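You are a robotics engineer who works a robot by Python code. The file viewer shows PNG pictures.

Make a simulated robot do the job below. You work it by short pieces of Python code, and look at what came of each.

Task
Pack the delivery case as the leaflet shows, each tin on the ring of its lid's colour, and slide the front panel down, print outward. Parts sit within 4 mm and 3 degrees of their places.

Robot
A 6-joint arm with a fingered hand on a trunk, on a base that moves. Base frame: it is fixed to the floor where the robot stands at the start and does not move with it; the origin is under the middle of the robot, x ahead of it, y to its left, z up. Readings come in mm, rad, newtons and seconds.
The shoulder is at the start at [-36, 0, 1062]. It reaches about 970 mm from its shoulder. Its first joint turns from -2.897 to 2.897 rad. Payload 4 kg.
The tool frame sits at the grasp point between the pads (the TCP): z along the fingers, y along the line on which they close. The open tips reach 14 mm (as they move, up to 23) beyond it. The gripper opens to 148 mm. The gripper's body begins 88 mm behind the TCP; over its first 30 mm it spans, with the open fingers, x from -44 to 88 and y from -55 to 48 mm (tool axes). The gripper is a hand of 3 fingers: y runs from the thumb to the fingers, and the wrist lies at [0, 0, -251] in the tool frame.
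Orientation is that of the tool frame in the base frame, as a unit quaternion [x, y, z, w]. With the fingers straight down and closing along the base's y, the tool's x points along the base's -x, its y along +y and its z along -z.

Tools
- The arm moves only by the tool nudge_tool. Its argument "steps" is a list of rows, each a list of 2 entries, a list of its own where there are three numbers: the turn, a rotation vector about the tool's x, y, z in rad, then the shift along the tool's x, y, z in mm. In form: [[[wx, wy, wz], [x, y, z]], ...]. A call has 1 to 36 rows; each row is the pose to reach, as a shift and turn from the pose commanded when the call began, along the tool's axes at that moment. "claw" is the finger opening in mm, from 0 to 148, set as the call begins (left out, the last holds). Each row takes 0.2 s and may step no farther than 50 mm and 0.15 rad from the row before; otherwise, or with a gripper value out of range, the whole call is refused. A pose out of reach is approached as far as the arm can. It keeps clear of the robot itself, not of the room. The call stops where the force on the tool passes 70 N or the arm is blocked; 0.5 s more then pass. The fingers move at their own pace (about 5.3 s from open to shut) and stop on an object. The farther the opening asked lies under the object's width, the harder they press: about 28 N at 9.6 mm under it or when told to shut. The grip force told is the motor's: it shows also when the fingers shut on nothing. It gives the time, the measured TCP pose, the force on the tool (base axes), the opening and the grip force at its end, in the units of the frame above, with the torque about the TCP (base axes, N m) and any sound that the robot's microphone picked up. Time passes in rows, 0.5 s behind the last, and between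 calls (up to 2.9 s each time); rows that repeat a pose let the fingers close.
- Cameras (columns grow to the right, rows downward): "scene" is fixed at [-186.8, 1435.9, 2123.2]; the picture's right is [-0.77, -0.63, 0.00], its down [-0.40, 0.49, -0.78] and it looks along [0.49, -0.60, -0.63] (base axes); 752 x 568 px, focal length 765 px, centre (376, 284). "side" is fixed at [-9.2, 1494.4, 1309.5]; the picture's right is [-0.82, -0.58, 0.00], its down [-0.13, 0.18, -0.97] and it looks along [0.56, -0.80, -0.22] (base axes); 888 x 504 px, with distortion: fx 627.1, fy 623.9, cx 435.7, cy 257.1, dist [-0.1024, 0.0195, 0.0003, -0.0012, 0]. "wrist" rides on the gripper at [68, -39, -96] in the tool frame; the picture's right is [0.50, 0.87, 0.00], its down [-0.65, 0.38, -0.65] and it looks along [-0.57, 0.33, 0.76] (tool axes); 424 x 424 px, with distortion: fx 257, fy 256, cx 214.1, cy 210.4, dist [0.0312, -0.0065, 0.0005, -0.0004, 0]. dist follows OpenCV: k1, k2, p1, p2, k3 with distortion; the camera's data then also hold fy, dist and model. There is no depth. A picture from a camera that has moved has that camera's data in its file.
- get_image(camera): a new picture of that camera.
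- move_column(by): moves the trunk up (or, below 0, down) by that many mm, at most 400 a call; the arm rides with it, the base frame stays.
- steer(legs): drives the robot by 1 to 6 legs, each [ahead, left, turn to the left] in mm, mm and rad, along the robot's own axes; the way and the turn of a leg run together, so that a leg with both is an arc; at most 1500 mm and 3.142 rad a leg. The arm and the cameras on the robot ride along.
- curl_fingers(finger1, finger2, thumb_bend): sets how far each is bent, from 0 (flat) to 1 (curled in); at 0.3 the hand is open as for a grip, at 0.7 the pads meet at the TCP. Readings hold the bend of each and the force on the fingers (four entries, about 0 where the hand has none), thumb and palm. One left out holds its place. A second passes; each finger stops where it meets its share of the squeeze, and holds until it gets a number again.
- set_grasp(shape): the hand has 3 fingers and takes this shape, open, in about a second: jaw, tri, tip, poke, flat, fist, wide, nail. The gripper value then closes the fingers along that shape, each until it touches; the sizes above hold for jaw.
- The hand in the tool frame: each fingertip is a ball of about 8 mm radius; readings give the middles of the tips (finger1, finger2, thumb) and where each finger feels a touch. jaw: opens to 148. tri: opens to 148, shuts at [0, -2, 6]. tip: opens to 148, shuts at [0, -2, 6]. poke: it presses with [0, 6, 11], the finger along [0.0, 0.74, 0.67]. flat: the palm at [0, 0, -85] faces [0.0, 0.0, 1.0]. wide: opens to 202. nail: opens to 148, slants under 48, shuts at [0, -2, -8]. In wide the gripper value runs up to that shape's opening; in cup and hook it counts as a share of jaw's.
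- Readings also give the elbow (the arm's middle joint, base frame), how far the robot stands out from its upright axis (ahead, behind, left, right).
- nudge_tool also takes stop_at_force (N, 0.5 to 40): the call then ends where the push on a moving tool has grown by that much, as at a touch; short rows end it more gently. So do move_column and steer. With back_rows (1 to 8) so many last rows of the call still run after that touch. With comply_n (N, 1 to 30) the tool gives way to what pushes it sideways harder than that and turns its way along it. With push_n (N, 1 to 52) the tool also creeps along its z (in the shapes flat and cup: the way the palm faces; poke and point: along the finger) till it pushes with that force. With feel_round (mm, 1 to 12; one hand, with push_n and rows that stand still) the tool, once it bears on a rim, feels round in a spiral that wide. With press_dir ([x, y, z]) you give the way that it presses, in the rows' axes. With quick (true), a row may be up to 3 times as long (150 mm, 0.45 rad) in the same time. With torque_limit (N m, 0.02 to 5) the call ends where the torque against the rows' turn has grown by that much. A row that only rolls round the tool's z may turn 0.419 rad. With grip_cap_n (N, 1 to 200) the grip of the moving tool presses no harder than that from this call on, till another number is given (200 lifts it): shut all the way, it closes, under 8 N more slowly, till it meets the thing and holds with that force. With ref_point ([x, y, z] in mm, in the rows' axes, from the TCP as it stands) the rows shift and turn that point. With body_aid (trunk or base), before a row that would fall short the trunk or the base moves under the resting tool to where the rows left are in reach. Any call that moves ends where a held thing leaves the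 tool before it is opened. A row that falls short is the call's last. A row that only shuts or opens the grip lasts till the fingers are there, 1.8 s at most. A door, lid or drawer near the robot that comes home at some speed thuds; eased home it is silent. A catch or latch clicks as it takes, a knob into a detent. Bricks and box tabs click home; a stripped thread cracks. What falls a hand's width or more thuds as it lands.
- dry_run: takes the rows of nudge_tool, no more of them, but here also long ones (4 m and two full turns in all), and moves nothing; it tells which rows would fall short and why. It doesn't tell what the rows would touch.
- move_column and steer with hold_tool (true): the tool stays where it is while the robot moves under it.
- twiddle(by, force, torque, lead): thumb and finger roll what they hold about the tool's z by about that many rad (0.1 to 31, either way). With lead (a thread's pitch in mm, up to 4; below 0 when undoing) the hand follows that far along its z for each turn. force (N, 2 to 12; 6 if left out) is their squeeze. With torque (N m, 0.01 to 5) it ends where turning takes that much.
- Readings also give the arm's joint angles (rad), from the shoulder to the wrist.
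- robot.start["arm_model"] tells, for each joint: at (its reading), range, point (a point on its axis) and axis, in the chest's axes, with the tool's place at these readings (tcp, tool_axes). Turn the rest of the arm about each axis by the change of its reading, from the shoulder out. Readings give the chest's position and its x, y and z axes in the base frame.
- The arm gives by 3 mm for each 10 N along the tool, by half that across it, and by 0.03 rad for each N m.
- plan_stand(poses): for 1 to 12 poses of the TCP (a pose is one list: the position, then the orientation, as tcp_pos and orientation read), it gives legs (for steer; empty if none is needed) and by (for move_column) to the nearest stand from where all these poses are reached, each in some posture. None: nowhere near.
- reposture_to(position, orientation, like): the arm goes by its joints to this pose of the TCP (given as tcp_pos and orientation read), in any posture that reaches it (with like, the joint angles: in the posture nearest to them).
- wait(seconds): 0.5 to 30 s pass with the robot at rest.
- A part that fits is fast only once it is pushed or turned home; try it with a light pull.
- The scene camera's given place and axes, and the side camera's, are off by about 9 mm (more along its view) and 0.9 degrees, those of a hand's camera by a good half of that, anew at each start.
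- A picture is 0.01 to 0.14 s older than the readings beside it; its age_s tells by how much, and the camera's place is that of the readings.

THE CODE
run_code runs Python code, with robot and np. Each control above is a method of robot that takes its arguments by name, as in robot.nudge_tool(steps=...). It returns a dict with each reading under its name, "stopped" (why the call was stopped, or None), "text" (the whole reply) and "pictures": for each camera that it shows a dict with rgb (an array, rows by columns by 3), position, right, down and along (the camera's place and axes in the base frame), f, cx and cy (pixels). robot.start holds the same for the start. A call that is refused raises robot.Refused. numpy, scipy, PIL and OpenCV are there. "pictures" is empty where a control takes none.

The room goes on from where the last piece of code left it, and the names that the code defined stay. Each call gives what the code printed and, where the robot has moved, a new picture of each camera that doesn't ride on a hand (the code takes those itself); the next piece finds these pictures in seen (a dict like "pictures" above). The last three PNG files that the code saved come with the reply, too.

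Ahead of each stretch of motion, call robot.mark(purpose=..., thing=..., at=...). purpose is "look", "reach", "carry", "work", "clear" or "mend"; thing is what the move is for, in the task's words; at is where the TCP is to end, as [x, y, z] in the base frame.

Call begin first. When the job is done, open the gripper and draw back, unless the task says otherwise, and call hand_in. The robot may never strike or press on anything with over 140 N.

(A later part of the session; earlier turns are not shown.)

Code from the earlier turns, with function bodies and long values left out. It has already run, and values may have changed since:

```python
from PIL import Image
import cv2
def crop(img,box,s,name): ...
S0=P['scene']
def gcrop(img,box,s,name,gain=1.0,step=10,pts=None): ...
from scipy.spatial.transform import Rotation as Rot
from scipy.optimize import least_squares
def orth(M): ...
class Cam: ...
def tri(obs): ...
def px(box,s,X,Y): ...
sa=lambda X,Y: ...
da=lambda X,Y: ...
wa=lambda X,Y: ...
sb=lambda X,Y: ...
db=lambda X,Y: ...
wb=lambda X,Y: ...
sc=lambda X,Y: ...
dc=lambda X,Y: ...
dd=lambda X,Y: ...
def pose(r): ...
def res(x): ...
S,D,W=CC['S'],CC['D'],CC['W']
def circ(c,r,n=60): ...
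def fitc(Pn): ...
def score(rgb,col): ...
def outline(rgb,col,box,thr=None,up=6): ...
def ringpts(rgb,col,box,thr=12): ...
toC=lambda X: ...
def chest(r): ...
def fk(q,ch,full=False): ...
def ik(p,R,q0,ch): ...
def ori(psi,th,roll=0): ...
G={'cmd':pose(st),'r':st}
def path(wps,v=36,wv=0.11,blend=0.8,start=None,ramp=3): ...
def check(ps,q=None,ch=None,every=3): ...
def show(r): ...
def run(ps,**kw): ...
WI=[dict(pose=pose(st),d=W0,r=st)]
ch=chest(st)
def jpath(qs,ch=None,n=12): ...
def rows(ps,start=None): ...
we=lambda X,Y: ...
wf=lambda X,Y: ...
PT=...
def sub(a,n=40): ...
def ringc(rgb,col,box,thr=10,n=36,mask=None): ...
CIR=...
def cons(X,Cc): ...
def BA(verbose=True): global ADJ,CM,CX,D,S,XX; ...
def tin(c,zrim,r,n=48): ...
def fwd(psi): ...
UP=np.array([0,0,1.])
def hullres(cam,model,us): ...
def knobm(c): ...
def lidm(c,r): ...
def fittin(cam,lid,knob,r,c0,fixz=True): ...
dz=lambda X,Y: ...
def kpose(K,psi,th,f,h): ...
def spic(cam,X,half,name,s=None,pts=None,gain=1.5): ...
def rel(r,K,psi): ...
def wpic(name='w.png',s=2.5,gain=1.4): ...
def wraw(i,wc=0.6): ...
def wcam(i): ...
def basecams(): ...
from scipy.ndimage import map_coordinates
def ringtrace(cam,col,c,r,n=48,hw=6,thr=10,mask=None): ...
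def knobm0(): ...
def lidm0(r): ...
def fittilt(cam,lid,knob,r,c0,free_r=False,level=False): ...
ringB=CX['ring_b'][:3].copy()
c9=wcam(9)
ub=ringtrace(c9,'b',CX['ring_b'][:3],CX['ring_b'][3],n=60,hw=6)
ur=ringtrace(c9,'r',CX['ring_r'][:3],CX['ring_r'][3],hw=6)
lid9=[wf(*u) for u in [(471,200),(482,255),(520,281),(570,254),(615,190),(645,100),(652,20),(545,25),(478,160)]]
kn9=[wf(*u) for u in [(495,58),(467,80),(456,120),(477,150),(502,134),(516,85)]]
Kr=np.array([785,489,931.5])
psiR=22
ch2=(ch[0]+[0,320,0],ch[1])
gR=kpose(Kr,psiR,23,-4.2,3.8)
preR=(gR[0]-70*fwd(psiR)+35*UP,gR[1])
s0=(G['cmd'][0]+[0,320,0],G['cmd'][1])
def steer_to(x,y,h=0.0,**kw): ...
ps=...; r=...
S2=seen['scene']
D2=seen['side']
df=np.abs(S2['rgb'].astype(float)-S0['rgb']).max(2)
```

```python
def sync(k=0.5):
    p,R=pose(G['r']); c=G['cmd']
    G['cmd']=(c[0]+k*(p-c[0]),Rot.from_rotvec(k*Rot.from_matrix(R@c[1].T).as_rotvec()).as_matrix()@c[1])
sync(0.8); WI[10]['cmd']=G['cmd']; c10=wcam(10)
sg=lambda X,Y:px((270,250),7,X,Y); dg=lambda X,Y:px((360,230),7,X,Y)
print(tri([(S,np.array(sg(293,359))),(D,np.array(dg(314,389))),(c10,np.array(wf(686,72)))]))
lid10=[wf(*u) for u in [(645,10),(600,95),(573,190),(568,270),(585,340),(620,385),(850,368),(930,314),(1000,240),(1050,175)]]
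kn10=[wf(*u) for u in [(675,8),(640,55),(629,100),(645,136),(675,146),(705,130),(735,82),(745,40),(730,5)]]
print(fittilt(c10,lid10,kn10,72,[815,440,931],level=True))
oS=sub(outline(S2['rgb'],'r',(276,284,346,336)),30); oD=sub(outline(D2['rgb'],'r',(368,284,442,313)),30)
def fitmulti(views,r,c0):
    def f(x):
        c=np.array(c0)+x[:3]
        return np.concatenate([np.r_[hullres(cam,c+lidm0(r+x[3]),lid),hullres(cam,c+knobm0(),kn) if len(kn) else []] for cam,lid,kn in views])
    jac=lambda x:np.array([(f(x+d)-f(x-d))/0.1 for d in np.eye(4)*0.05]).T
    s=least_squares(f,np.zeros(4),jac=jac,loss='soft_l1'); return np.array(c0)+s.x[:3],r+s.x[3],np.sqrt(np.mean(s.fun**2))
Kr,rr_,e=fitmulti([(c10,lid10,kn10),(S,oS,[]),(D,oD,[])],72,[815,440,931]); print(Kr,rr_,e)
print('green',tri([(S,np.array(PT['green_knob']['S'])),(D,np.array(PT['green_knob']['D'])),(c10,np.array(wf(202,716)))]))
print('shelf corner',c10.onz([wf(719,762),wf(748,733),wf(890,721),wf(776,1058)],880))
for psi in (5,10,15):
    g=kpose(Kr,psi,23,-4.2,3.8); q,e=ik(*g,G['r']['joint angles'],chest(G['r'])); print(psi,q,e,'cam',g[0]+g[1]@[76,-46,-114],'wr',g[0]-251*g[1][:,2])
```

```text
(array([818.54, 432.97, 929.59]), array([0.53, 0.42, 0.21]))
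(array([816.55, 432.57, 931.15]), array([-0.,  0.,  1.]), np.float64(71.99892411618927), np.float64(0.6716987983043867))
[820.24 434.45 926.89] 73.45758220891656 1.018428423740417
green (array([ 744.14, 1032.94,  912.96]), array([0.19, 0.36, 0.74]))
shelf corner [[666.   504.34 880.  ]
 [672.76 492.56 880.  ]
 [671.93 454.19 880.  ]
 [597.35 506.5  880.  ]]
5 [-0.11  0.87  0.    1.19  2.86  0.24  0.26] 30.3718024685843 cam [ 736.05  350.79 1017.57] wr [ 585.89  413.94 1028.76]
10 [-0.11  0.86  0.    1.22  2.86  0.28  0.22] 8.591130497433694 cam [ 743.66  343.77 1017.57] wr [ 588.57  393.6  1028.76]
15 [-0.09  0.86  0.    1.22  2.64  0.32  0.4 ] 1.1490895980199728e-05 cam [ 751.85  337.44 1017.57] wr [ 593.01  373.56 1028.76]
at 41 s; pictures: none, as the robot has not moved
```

```python
Kr=np.array([818.2,433.2,929.6]); psiR=14.5
gR=kpose(Kr,psiR,23,-4.2,4.3)
ps=path([(gR[0]-50*fwd(psiR)+10*UP,ori(17,23)),gR],v=16,blend=0.5); check(ps,every=2)
dr=robot.dry_run(steps=rows(ps)); print(dr['text'])
if 'every row' in dr['text']:
    robot.mark(purpose='reach',thing='red tin',at=gR[0].tolist())
    r=run(ps); wpic(); rel(r,Kr,psiR); spic('side',Kr,50,'a.png',pts=np.r_[Kr+lidm0(72.5)[::2],Kr+knobm0()[::3]]);
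```

```text
0 [718. 461. 966.] [-0.11  0.6   0.    1.66  2.63  0.5   0.33] e0.0 dq0.01 elb [ 252.  343. 1302.] wr [ 503.  376. 1064.]
2 [732. 449. 960.] [-0.1   0.64  0.    1.61  2.63  0.49  0.34] e0.0 dq0.03 elb [ 260.  340. 1292.] wr [ 515.  369. 1058.]
4 [754. 430. 950.] [-0.08  0.69  0.    1.53  2.64  0.46  0.35] e0.0 dq0.04 elb [ 273.  336. 1275.] wr [ 534.  358. 1048.]
6 [778. 423. 941.] [-0.07  0.76  0.    1.42  2.65  0.41  0.36] e0.0 dq0.06 elb [ 285.  336. 1256.] wr [ 557.  358. 1039.]
8 [805. 430. 936.] [-0.09  0.83  0.    1.29  2.67  0.34  0.36] e0.0 dq0.06 elb [ 298.  342. 1233.] wr [ 582.  370. 1034.]
10 [814. 432. 934.] [-0.1   0.85  0.    1.24  2.68  0.32  0.37] e0.0 dq0.01 elb [ 302.  344. 1223.] wr [ 591.  374. 1032.]
every row is in reach
fingertips at the last pose, as now bent (base frame): [[820.0, 409.0, 919.0], [808.0, 456.0, 919.0], [829.0, 436.0, 958.0]]
t 43.7 stop None | tcp [814.3 432.4 935.6] err [0.17 0.25 1.7 ] [-0.01  0.28  0.04]
  F [-0.5, 0.2, 0.3] T [-0.02, -0.02, 0.01] gap 41.5 grip 0.1 ff [0.0, 0.1, 0.1, 0.0, 0.0, 0.1] bend [0.59, 0.59, 0.58]
  tips [[24.7, 13.9, 6.2], [-24.3, 14.0, 6.1], [-0.5, -27.8, 5.1]] q [-0.098, 0.848, 0.0, 1.236, 2.665, 0.305, 0.379] base [-2.4, 310.7, -0.004]
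   {"joints allow a turn about the tool's z of": [2.618, -3.316]}
wrist pic 11
tips (f,l,h) [[ -3.75 -24.48  -9.24]
 [ -3.92  24.52  -9.25]
 [ 11.69   0.69  29.52]]
a.png side box (354, 235) s 10
at 44 s; pictures: scene, side, w.png, a.png
```

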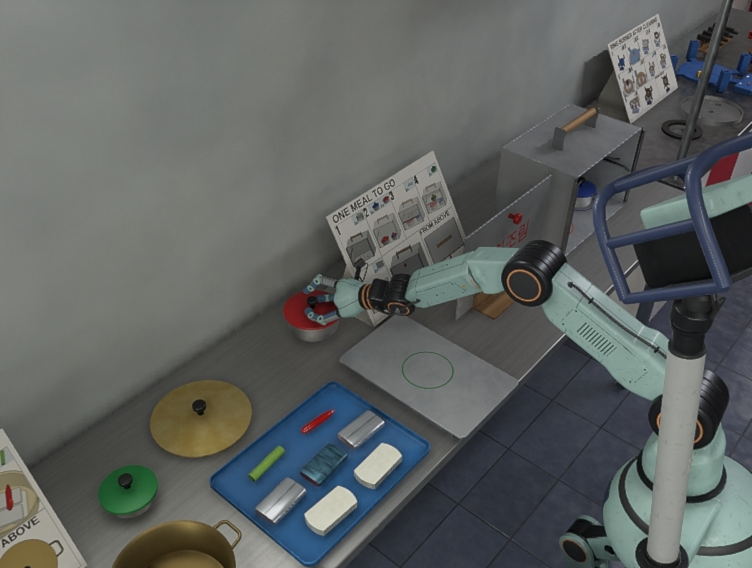

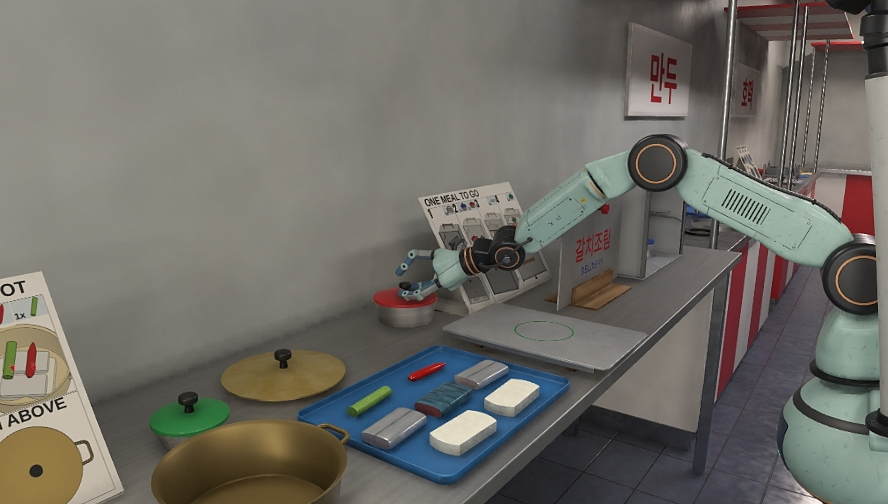

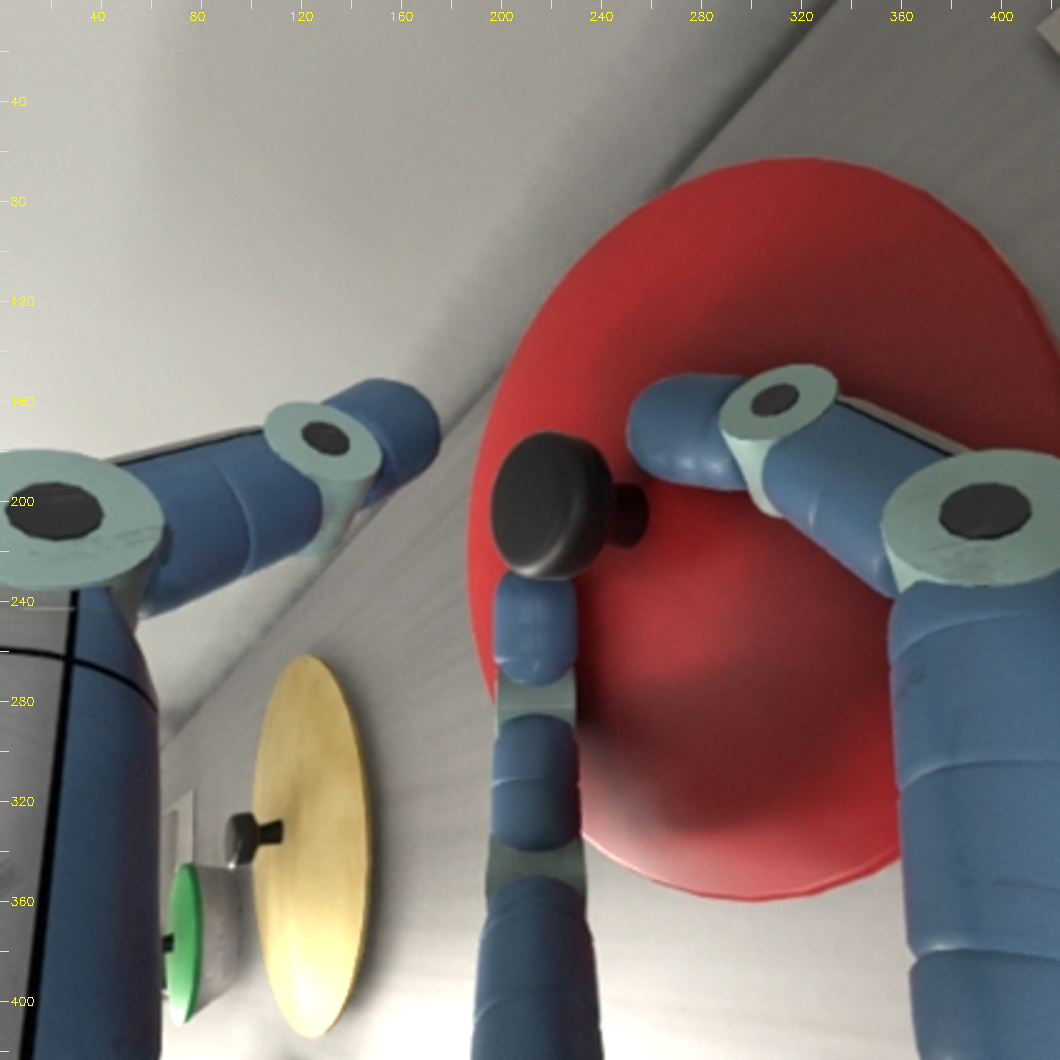

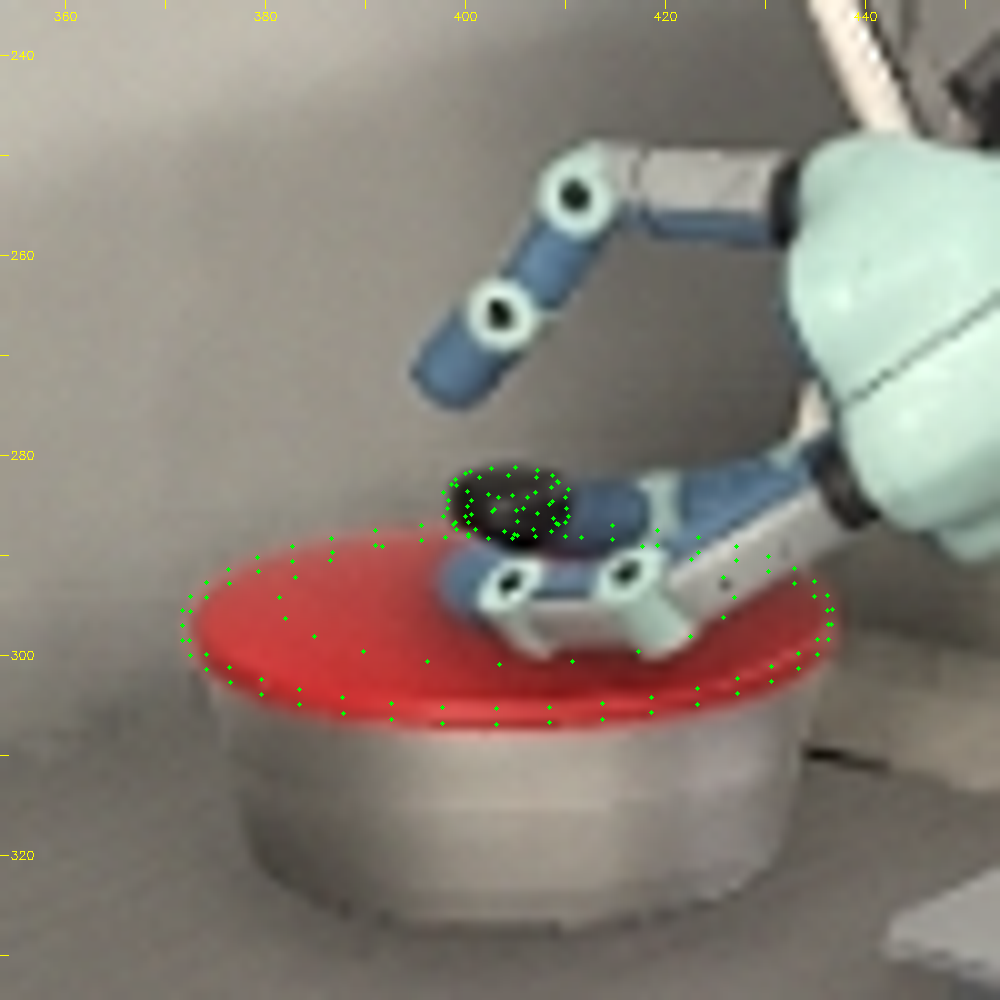

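```python
c=G['cmd']
r=run([(c[0]+[0,0,-2.0],c[1])]+[(c[0]+[0,0,-2.7],c[1])]*3,claw=0,grip_cap_n=7.5); wpic(); rel(r,Kr,psiR)
```

```text
t 45.0 stop None | tcp [813.1 432.5 932.2] err [-1.03  0.35  1.  ] [0.01 0.14 0.03]
  F [-0.9, 0.1, 2.4] T [0.0, -0.04, 0.0] gap 13.6 grip 6.9 ff [0.9, 1.5, 0.1, 0.0, 3.6, 0.1] bend [0.64, 0.64, 0.68]
  tips [[15.6, 10.7, 7.1], [-15.8, 10.0, 6.1], [1.5, -13.6, 7.6]] q [-0.096, 0.853, 0.0, 1.237, 2.672, 0.312, 0.37] base [-2.4, 310.7, -0.004]
   {'mean force': [-0.55, 0.09, 0.71], 'touch': [[10.5, 5.0, 5.1], [-11.7, 4.1, 4.7], [0.9, -7.9, 9.0]], "joints allow a turn about the tool's z of": [2.618, -3.316]}
wrist pic 12
tips (f,l,h) [[ -2.78 -14.99 -10.04]
 [ -3.44  16.41  -8.98]
 [  7.22  -0.9   12.12]]
touch [-2.38 -9.89 -4.01]
touch [-2.41 12.3  -3.01]
touch [ 6.27 -0.3   6.33]
at 45 s; pictures: scene, side, w.png
```

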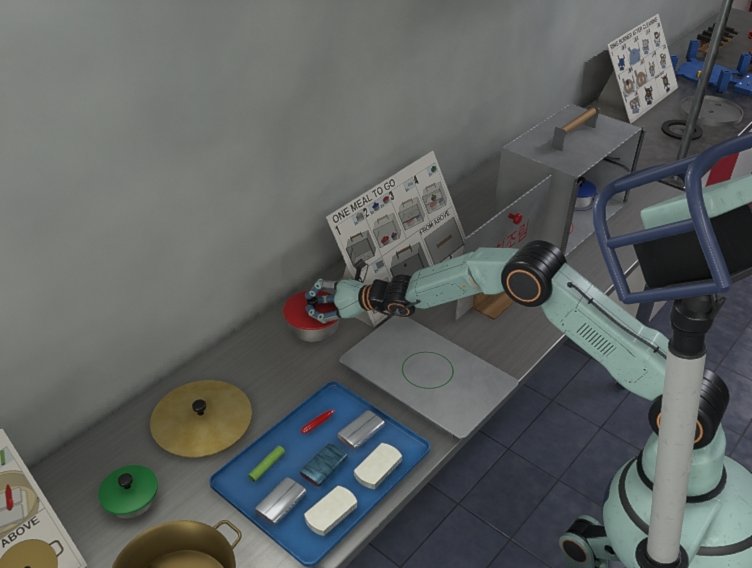

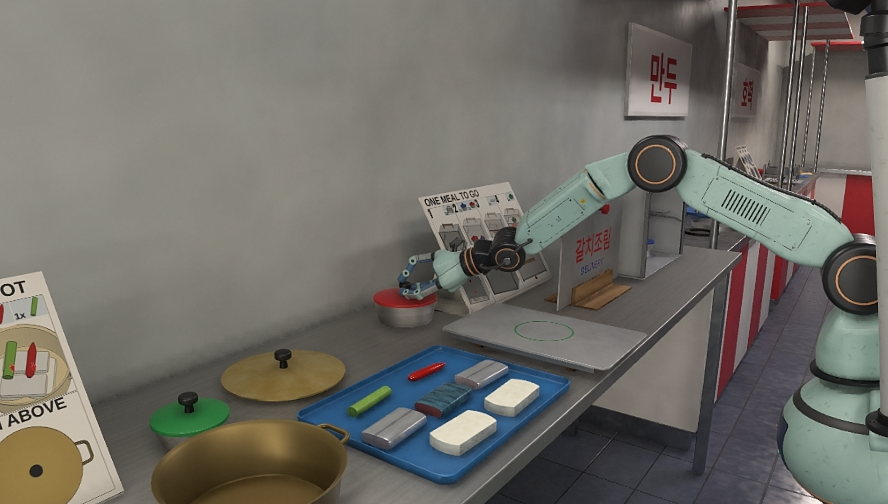

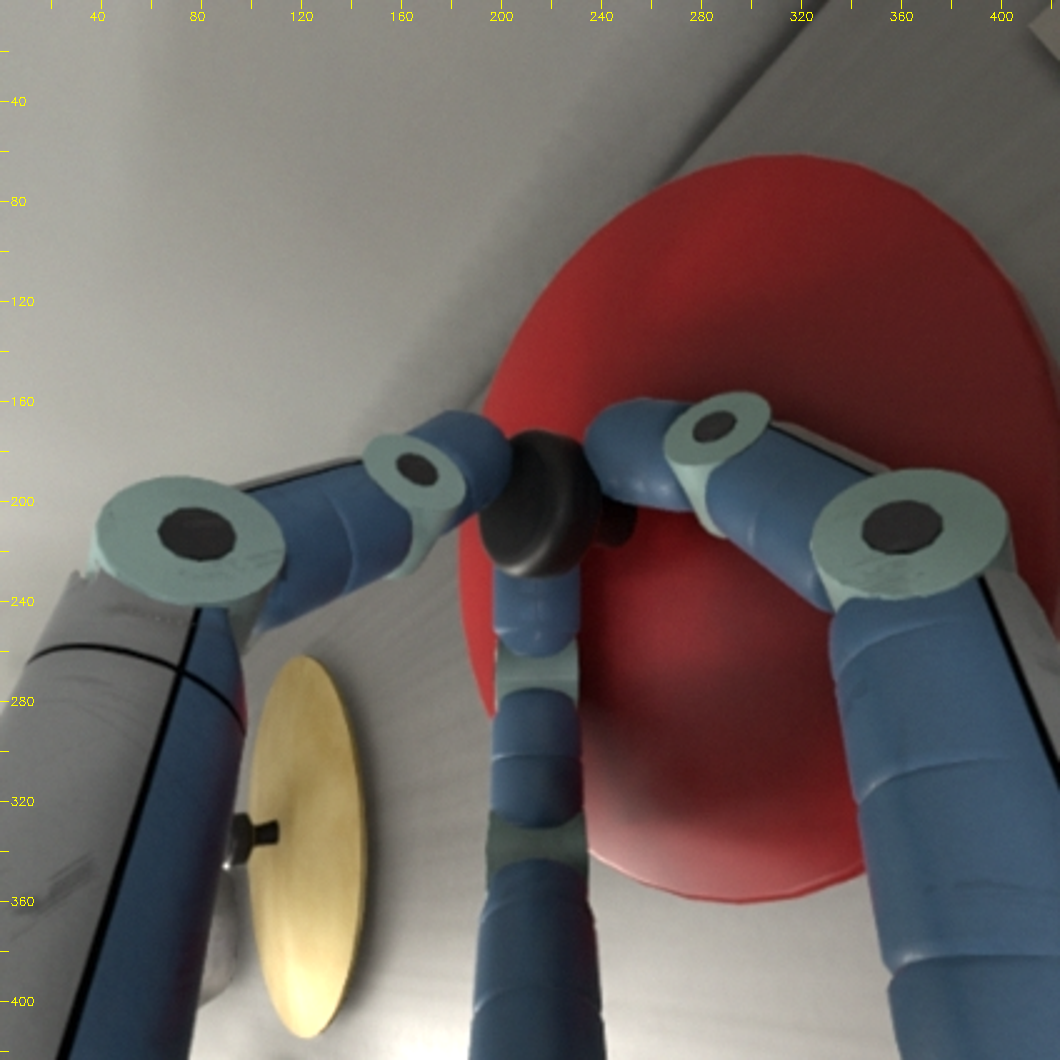

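```python
gRc=G['cmd']
robot.mark(purpose='carry',thing='red tin',at=[586,-325,941])
r=run([(gRc[0]+[0,0,z]-fwd(psiR)*max(0,z-8)*0.5,gRc[1]) for z in (0.3,0.8,1.5,3,6,10,15,20,24)],grip_cap_n=9); wpic()
spic('side',Kr+[0,0,20],50,'a.png',pts=np.r_[Kr+lidm0(72.5)[::2],Kr+knobm0()[::3]]+G['cmd'][0]-gRc[0]); rel(r,Kr+G['cmd'][0]-gRc[0],psiR)
```

```text
t 47.1 stop None | tcp [807.  432.3 955.5] err [0.61 2.15 0.3 ] [-0.01  0.28  0.04]
  F [-0.5, 0.2, -6.5] T [-0.02, 0.05, 0.0] gap 15.7 grip 8.6 ff [9.2, 9.0, 0.0, 0.0, 4.7, 0.0] bend [0.65, 0.65, 0.66]
  tips [[15.3, 8.8, 6.4], [-13.7, 8.9, 7.0], [-0.1, -12.3, 4.2]] q [-0.096, 0.794, 0.0, 1.285, 2.656, 0.3, 0.387] base [-2.4, 310.7, -0.004]
   {'touch': [[11.3, 4.5, 4.8], [-11.1, 5.1, 5.7], [-0.1, -7.8, 7.3]], "joints allow a turn about the tool's z of": [2.618, -3.316]}
wrist pic 13
a.png side box (354, 226) s 10
tips (f,l,h) [[ -0.65 -13.35  -8.73]
 [ -0.16  15.65  -9.03]
 [  5.65   2.03  11.54]]
touch [-0.43 -9.36 -4.14]
touch [ 0.14 13.04 -5.03]
touch [6.72 2.04 6.18]
at 47 s; pictures: scene, side, w.png, a.png
```

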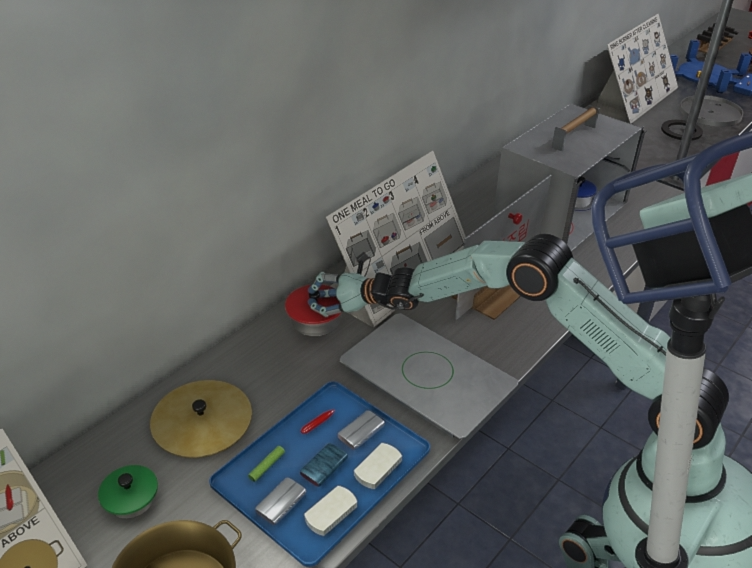

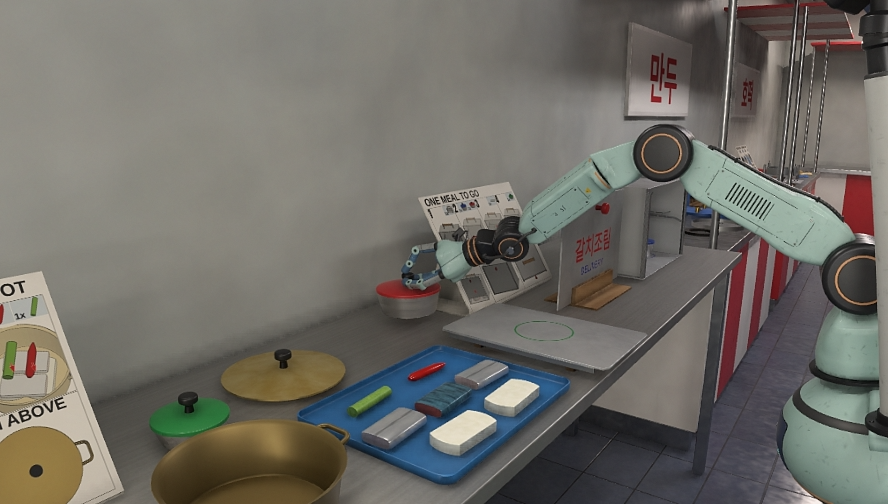

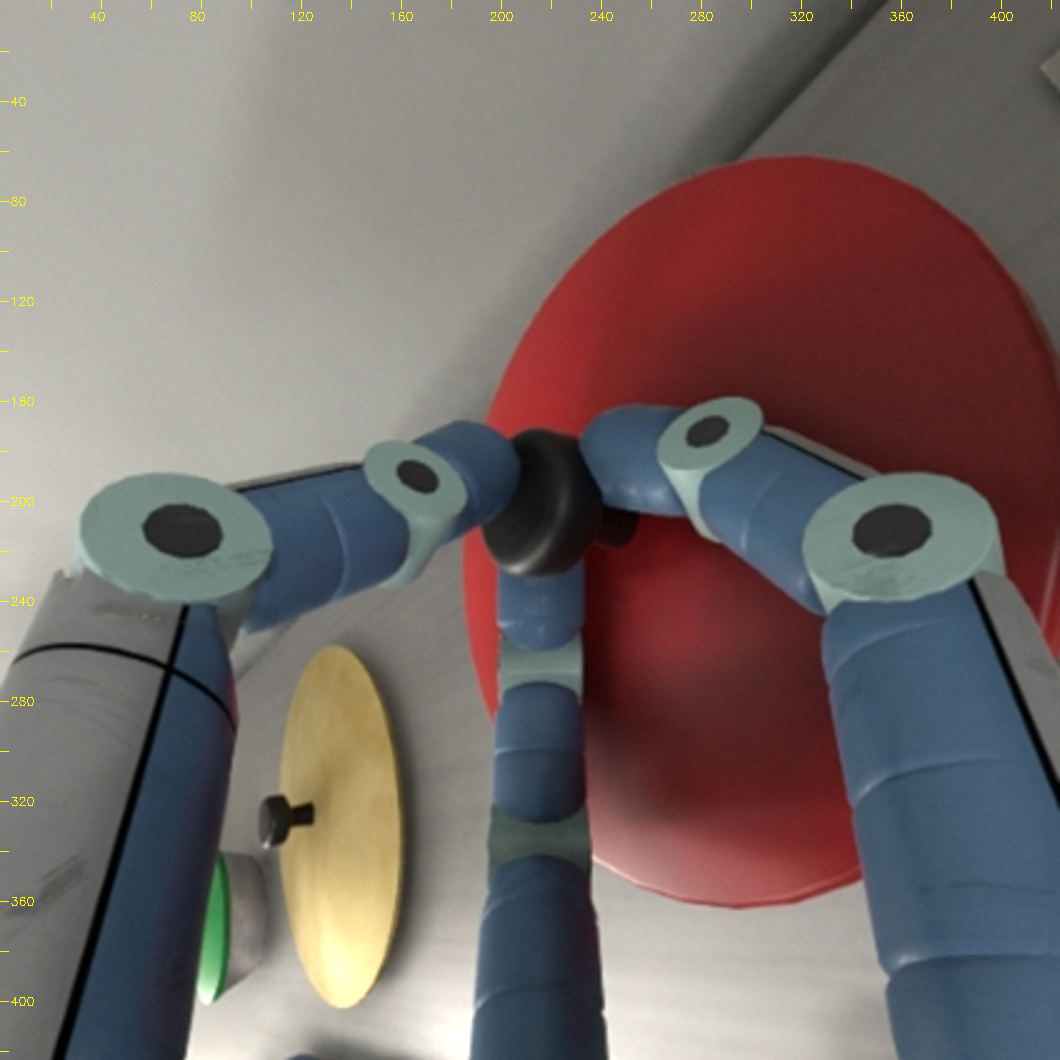

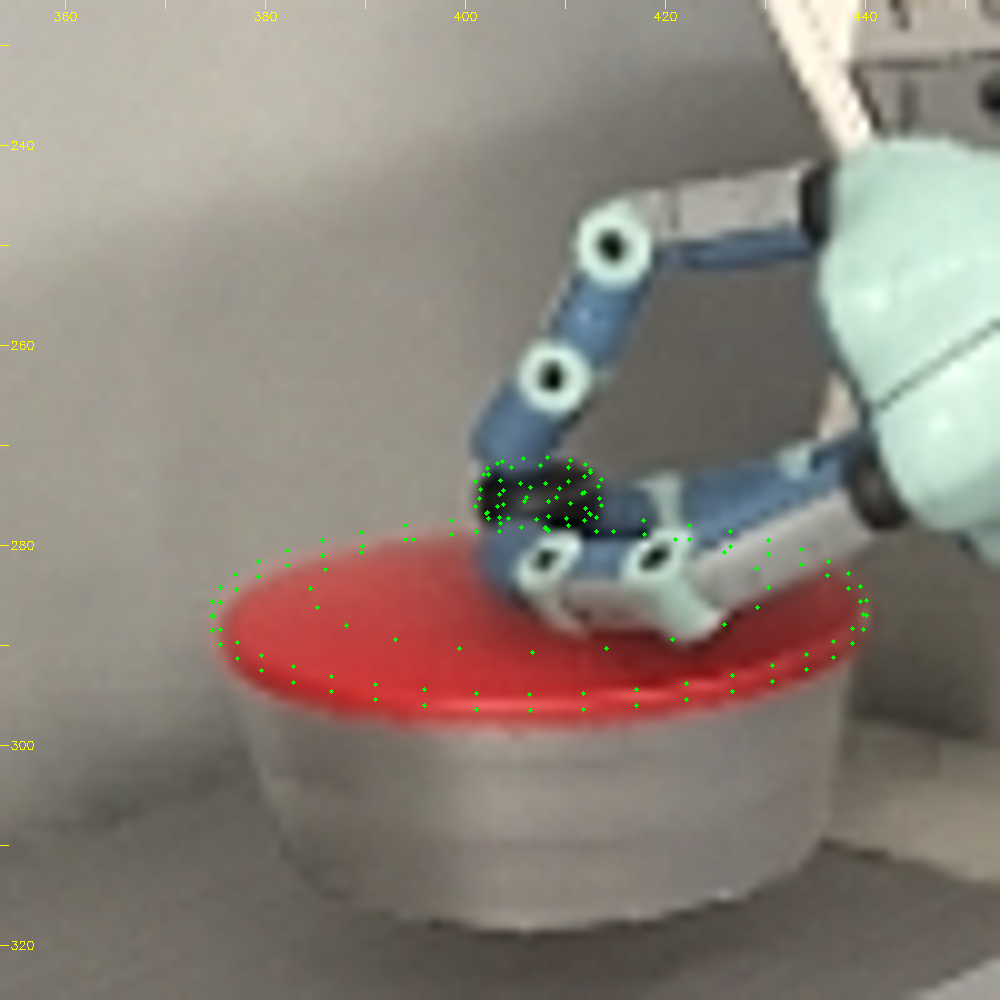

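```python
sync(0.3)
psiP=-18; ringR=np.array([589.2,-326.1,858.7])
preP=np.array([440,-319,962.])
ps=path([([770,447,981],ori(18,22)),([600,405,981],ori(28,22)),([445,285,981],ori(35,22)),([395,140,976],ori(25,22)),([376,-100,966],ori(0,22)),([378,-290,963],ori(-16,22)),(preP,ori(psiP,22))],v=34,wv=0.08,ramp=4,blend=0.8)
print(len(ps)); q=check(ps); print(ik(np.r_[(ringR-3*fwd(psiP))[:2],940],ori(psiP,22),q,chest(G['r'])))
Pp=np.array([p for p,_ in ps]); print('min to groove',np.linalg.norm(Pp[:,:2]-[474,-218],axis=1).min(),'panel',np.linalg.norm(Pp[:,:2]-[553,190],axis=1).min()); print(Pp[:8])
dr=robot.dry_run(steps=rows(ps[:36])); print(dr['text'])
if 'every row' in dr['text'] and len(ps)<=36:
    r=run(ps); wpic()
```

```text
36
0 [803. 432. 957.] [-0.1   0.79  0.    1.3   2.65  0.31  0.39] e0.0 dq0.01 elb [ 290.  342. 1245.] wr [ 580.  373. 1055.]
3 [750. 440. 979.] [-0.09  0.64  0.    1.54  2.6   0.44  0.39] e0.0 dq0.11 elb [ 260.  337. 1291.] wr [ 531.  364. 1073.]
6 [653. 418. 981.] [-0.01  0.46  0.    1.9   2.48  0.67  0.38] e0.0 dq0.11 elb [ 216.  317. 1339.] wr [ 442.  320. 1075.]
9 [564. 377. 981.] [0.13 0.34 0.   2.17 2.3  0.86 0.38] e0.0 dq0.08 elb [ 179.  293. 1369.] wr [ 362.  262. 1075.]
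12 [485. 316. 981.] [0.37 0.27 0.   2.34 2.04 1.05 0.38] e0.0 dq0.09 elb [ 150.  264. 1384.] wr [ 290.  188. 1075.]
15 [429. 237. 979.] [0.65 0.28 0.   2.4  1.82 1.18 0.37] e0.0 dq0.09 elb [ 133.  230. 1386.] wr [ 231.  115. 1073.]
18 [398. 142. 976.] [0.89 0.34 0.   2.34 1.72 1.25 0.39] e0.0 dq0.07 elb [ 122.  190. 1379.] wr [ 187.   44. 1070.]
21 [387.  42. 972.] [1.04 0.42 0.   2.23 1.72 1.25 0.45] e0.0 dq0.04 elb [ 114.  152. 1366.] wr [ 163.  -17. 1066.]
24 [379. -58. 968.] [1.13 0.51 0.   2.08 1.77 1.2  0.54] e0.0 dq0.05 elb [ 107.  117. 1348.] wr [ 148.  -75. 1062.]
27 [ 377. -158.  965.] [1.19 0.62 0.   1.88 1.82 1.13 0.65] e0.0 dq0.08 elb [ 102.   83. 1324.] wr [ 145. -138. 1059.]
30 [ 379. -257.  964.] [1.22 0.75 0.   1.62 1.84 1.03 0.8 ] e0.0 dq0.09 elb [ 101.   49. 1290.] wr [ 153. -204. 1057.]
33 [ 425. -312.  962.] [1.17 0.85 0.   1.37 1.84 0.89 0.95] e0.0 dq0.07 elb [ 120.   32. 1254.] wr [ 204. -242. 1056.]
35 [ 440. -319.  962.] [1.15 0.88 0.   1.31 1.84 0.86 0.99] e0.0 dq0.01 elb [ 126.   29. 1245.] wr [ 219. -247. 1056.]
(array([0.96, 1.14, 0.  , 0.77, 1.66, 0.64, 1.35]), np.float64(3.45163795424606e-05))
min to groove 96.85711929923282 panel 132.9479170022719
[[803.22 432.04 957.41]
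 [793.24 435.57 963.51]
 [776.07 439.81 972.15]
 [750.1  440.1  978.98]
 [718.29 434.09 980.86]
 [685.83 426.2  981.  ]
 [653.36 418.09 981.  ]
 [621.41 408.9  981.  ]]
every row is in reach
fingertips at the last pose, as now bent (base frame): [[436.0, -334.0, 953.0], [446.0, -307.0, 952.0], [447.0, -322.0, 973.0]]
t 54.9 stop None | tcp [ 438.8 -318.3  962.1] err [-1.2  0.7  0.1] [-0.05 -0.1   0.01]
  F [-0.1, -0.4, -5.2] T [-0.01, 0.03, -0.02] gap 14.3 grip 8.8 ff [11.3, 10.9, 0.0, 0.0, 4.7, 0.0] bend [0.65, 0.65, 0.67]
  tips [[13.9, 8.6, 6.0], [-13.7, 8.9, 7.0], [-0.5, -13.0, 4.4]] q [1.147, 0.874, 0.0, 1.325, 1.845, 0.866, 0.977] base [-2.4, 310.7, -0.004]
   {'touch': [[11.4, 5.9, 4.8], [-10.9, 6.9, 6.3], [-0.4, -6.5, 7.3]], "joints allow a turn about the tool's z of": [1.92, -4.014]}
wrist pic 14
at 55 s; pictures: scene, side, w.png
```

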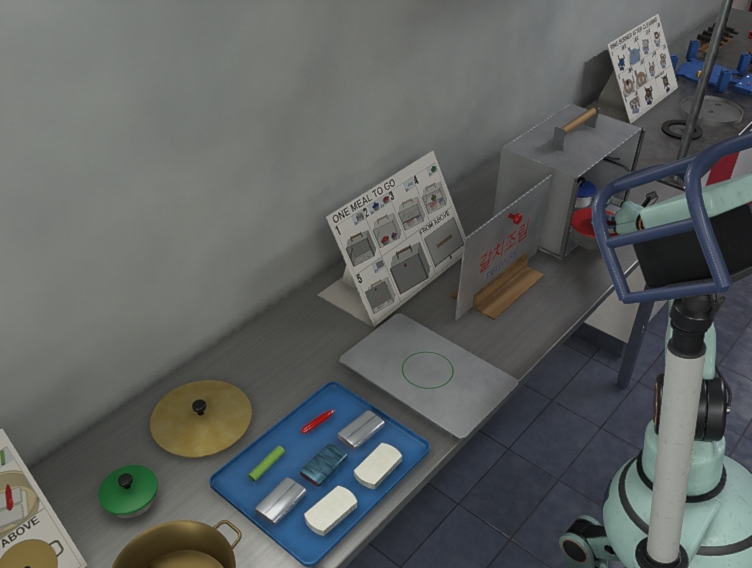

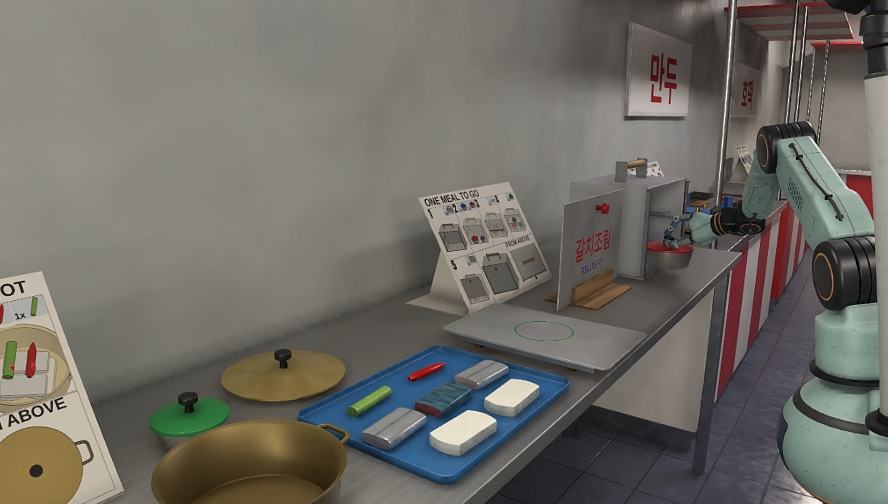

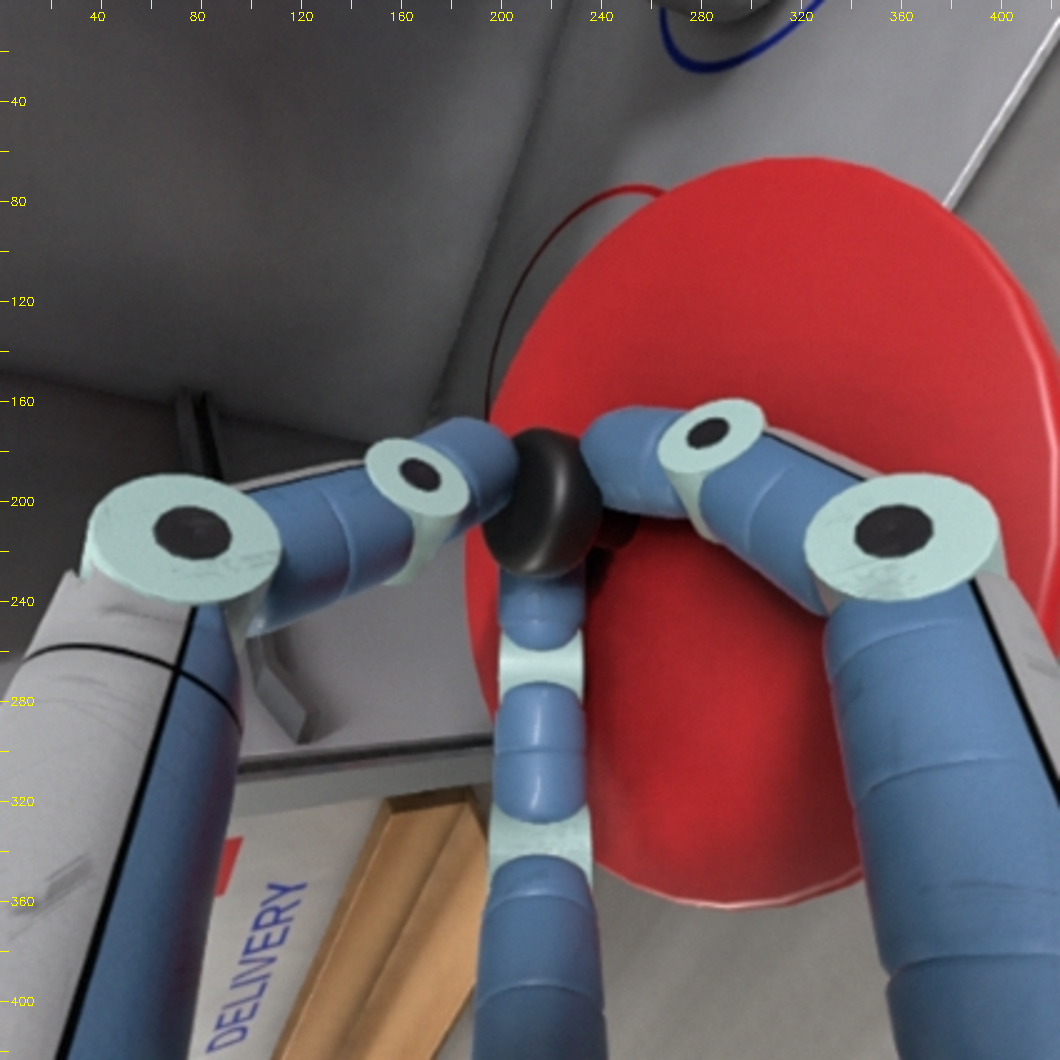

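```python
c14=wcam(14)
def ringshift(cam,obs,z=858.7):
    def f(x): return np.concatenate([np.linalg.norm(cam.onz(u,z+x[2])[:,:2]-c[:2]-x[:2],axis=1)-r for u,c,r in obs]+[[x[2]*0.5]])
    s=least_squares(f,np.zeros(3),loss='soft_l1',f_scale=0.3); return s.x,np.sqrt(np.mean(s.fun**2))
ringB=np.array([584.1,-495.8,858.7])
ub=ringtrace(c14,'b',ringB,53.7,n=90,hw=7); ur=ringtrace(c14,'r',ringR,72.8,n=120,hw=5,thr=6,mask=lambda u:u[1]<130)
print(len(ub),len(ur),ringshift(c14,[(ub,ringB,53.75),(ur,ringR,72.85)]))
def edgepts(cam,col,model,n=60,hw=7,thr=25,mask=None):
    sc_=score(cam.rgb,col); h=cv2.convexHull(cam.proj(model).astype(np.float32))[:,0]; cen=h.mean(0); out=[]; s_=np.arange(-hw,hw+.01,.25); H,W_=sc_.shape
    for i in range(0,len(h),max(1,len(h)//n)):
        t=h[(i+1)%len(h)]-h[i-1]; d=np.array([t[1],-t[0]])/np.linalg.norm(t); d*=np.sign(d@(h[i]-cen)); q=h[i]+s_[:,None]*d
        if q.min()<0 or q[:,0].max()>W_-1 or q[:,1].max()>H-1: continue
        v=map_coordinates(sc_,[q[:,1],q[:,0]],order=1); a,b=v[:6].mean(),v[-6:].mean()
        if a-b<thr or abs(b)>9: continue
        g=np.clip(-np.gradient(v),0,None); g=np.clip(g-0.4*g.max(),0,None); u=h[i]+d*(s_@g)/g.sum()
        if mask is None or mask(u): out.append(u)
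    return np.array(out)
c11=wcam(11); l11=edgepts(c11,'r',Kr+lidm0(72.5)); kn11=[wf(*u) for u in [(550,431),(590,447),(613,500),(597,553),(550,579),(507,558),(491,508),(507,456)]]
print('on table',len(l11),fittilt(c11,l11,kn11,72,Kr,True,True),fittilt(c11,l11,kn11,72,Kr))
K0=G['cmd'][0]+3*fwd(psiP)-4*UP
l14=edgepts(c14,'r',K0+lidm0(72)); kn14=[wf(*u) for u in [(542,428),(574,439),(602,512),(589,552),(541,577),(500,559),(484,527)]]
c,a,r_,e=fittilt(c14,l14,kn14,72,K0); M=np.c_[fwd(psiP),fwd(psiP+90),UP]; print(len(l14),c,(c-G['cmd'][0])@M,np.degrees(a@M)[:2],e)
gcrop(c14.rgb,(160,0,424,380),3,'a.png',1.3,pts=np.r_[l14,ub,ur])
```

```text
24 21 (array([-0.55, -0.62, -1.01]), np.float64(0.14207341192190723))
on table 60 (array([816.45, 431.58, 930.98]), array([-0., -0.,  1.]), np.float64(70.37280005704098), np.float64(0.7523286155208019)) (array([817.49, 433.45, 928.76]), array([-0.,  0.,  1.]), np.float64(71.99816480443461), np.float64(0.7990947912202302))
50 [ 443.9  -319.91  958.26] [ 3.99  0.34 -3.74] [ 0.26 -0.05] 0.5856934542252625
at 55 s; pictures: a.png
```

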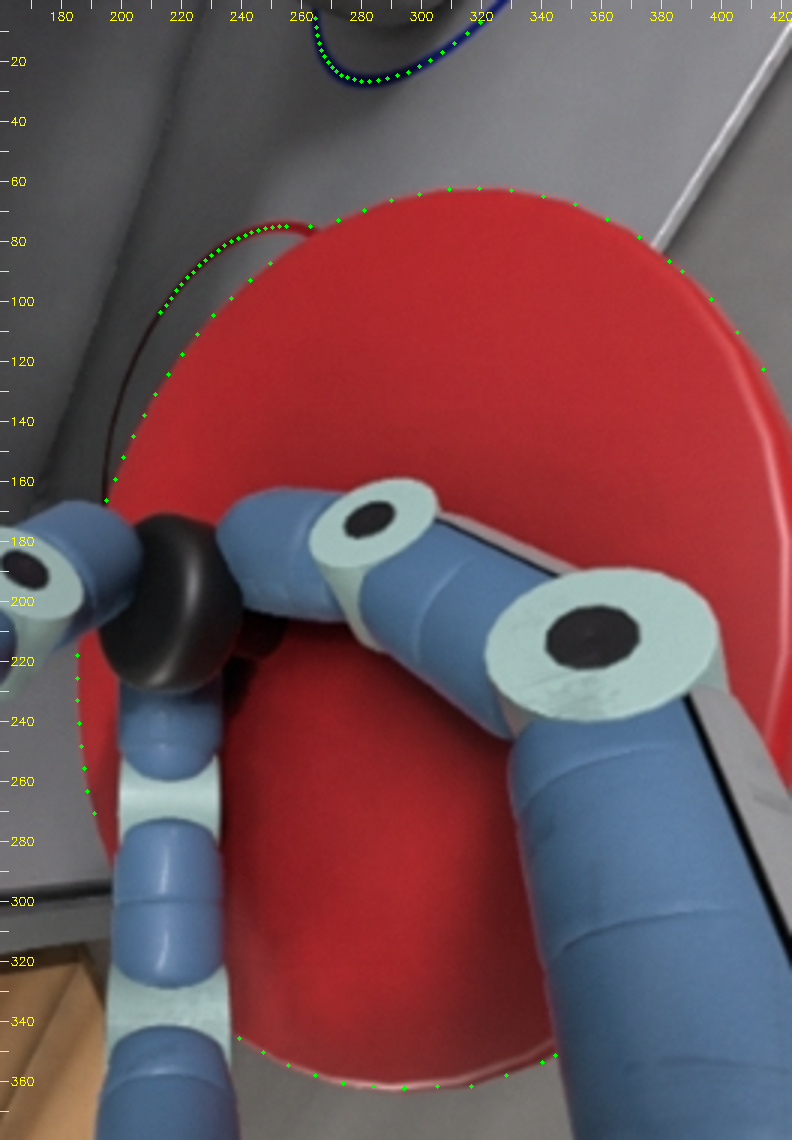

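```python
RP=ori(psiP,22)
tR=np.r_[(ringR+[-0.5,-0.6,0]-3.9*fwd(psiP)-0.3*fwd(psiP+90))[:2],940.2]
robot.mark(purpose='carry',thing='red tin',at=tR.tolist())
ps=path([(tR+[-10,0,13],RP),(tR+[0,0,4.5],RP)],v=18,blend=0.4)+[(tR+[0,0,z],RP) for z in (3,1.7,0.7,0)]
r=run(ps); wpic()
c15=wcam(len(WI)-1)
ur=ringtrace(c15,'r',ringR,72.8,n=120,hw=8,thr=6); print(len(ur),ringshift(c15,[(ur,ringR,72.85)]) if len(ur)>5 else None)
l15=edgepts(c15,'r',np.r_[ringR[:2],937.5]+lidm0(72),thr=12); print(len(l15),fittilt(c15,l15,kn14,72,np.r_[ringR[:2],937.5]))
```

```text
t 58.4 stop None | tcp [ 584.2 -325.4  940.8] err [-0.7   0.38  0.6 ] [-0.13 -0.16 -0.03]
  F [0.6, 0.1, -4.8] T [0.02, -0.02, 0.01] gap 14.3 grip 9.4 ff [10.7, 10.6, 0.0, 0.0, 5.3, 0.0] bend [0.65, 0.65, 0.67]
  tips [[13.9, 8.6, 6.0], [-13.7, 8.9, 7.0], [-0.5, -13.0, 4.4]] q [0.958, 1.134, 0.0, 0.78, 1.67, 0.646, 1.337] base [-2.4, 310.7, -0.004]
   {'touch': [[10.9, 5.5, 5.6], [-11.3, 5.8, 6.5], [0.6, -7.7, 7.8]], "joints allow a turn about the tool's z of": [1.571, -4.363]}
wrist pic 15
0 None
41 (array([ 589.03, -327.34,  936.43]), array([ 0., -0.,  1.]), np.float64(71.99946934859435), np.float64(0.42778720355224575))
at 58 s; pictures: scene, side, w.png
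```

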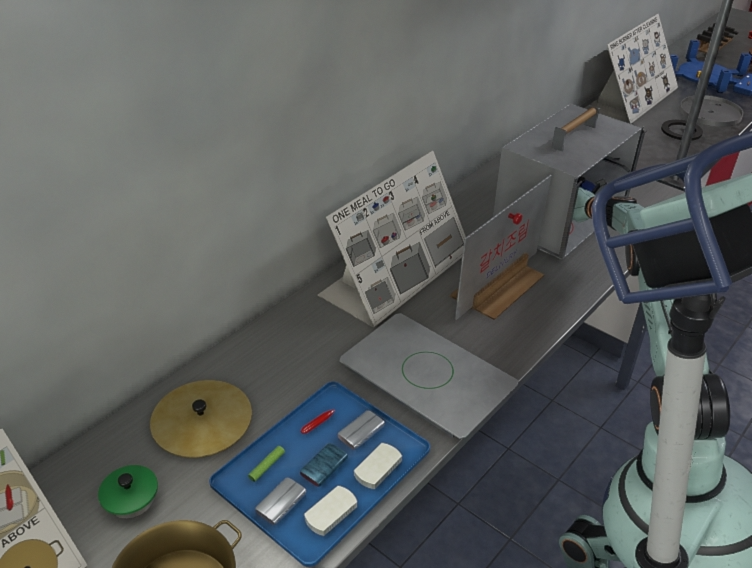

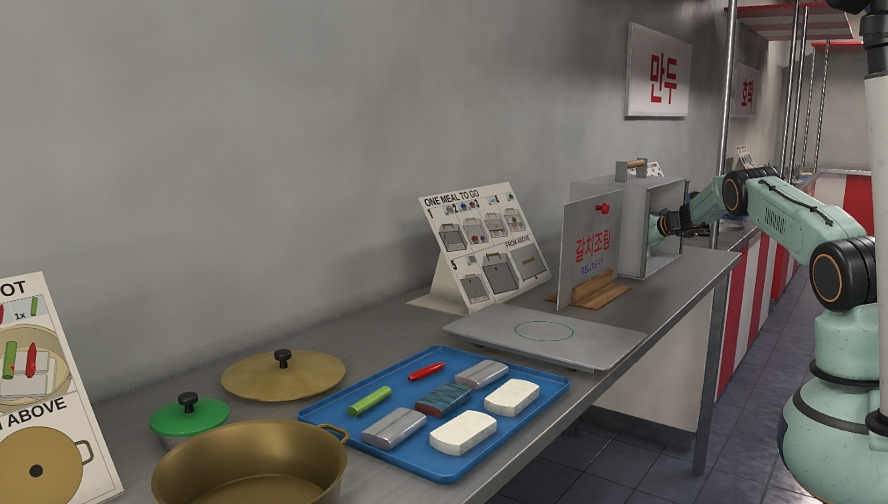

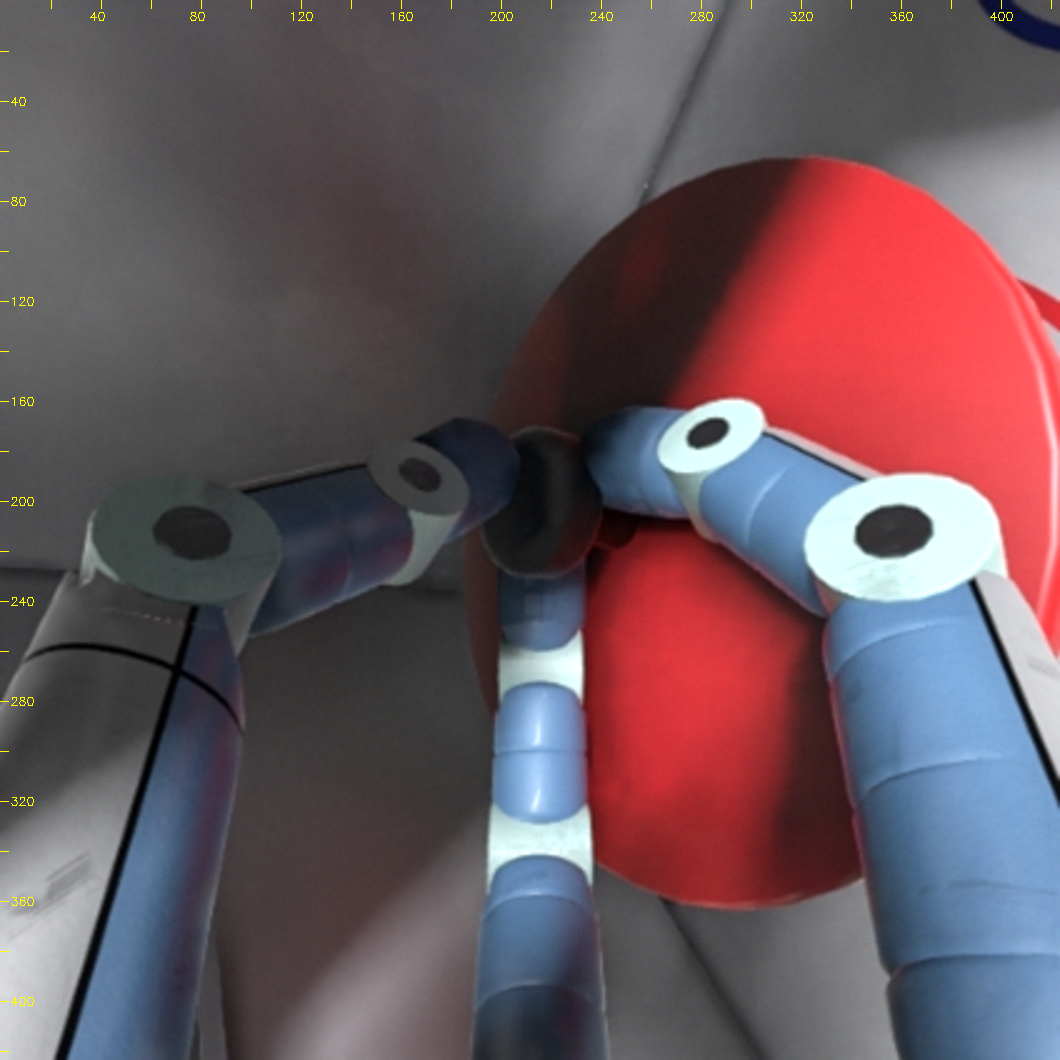

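```python
er=[np.linalg.norm(c15.onz(np.array(wf(1050,305)),858)[:2]-ringR[:2])-72.85,np.linalg.norm(c15.onz(np.array(wf(1020,23)),858)[:2]-ringB[:2])-53.75]; print(er)
if max(map(abs,er))<2.5:
    c=(G['cmd'][0]+[0,0,-0.6],RP)
    outR=np.array([415,-335,985.])
    robot.mark(purpose='clear',thing='red tin',at=outR.tolist())
    ps=[c]+path([(c[0]+[0,0,3]-3*fwd(psiP),RP),(c[0]+[0,0,14]-35*fwd(-10),RP),(outR,ori(-12,20))],v=26,blend=0.15,ramp=4)
    r=run(ps,claw=40); wpic()
```

```text
[np.float64(0.44411533047876617), np.float64(0.27178014167495235)]
t 63.0 stop None | tcp [ 412.5 -335.8  987.4] err [-2.5 -0.8  2.4] [-0.04  0.45 -0.05]
  F [-0.2, 0.9, -0.5] T [-0.01, 0.0, 0.0] gap 40.7 grip 0.2 ff [0.0, 0.0, 0.0, 0.1, 0.0, 0.0] bend [0.59, 0.59, 0.59]
  tips [[24.1, 14.0, 6.2], [-24.4, 14.0, 5.6], [-0.5, -28.5, 5.9]] q [1.227, 0.923, 0.0, 1.187, 1.693, 1.011, 1.082] base [-2.4, 310.7, -0.004]
   {"joints allow a turn about the tool's z of": [1.92, -4.014]}
wrist pic 16
at 63 s; pictures: scene, side, w.png
```

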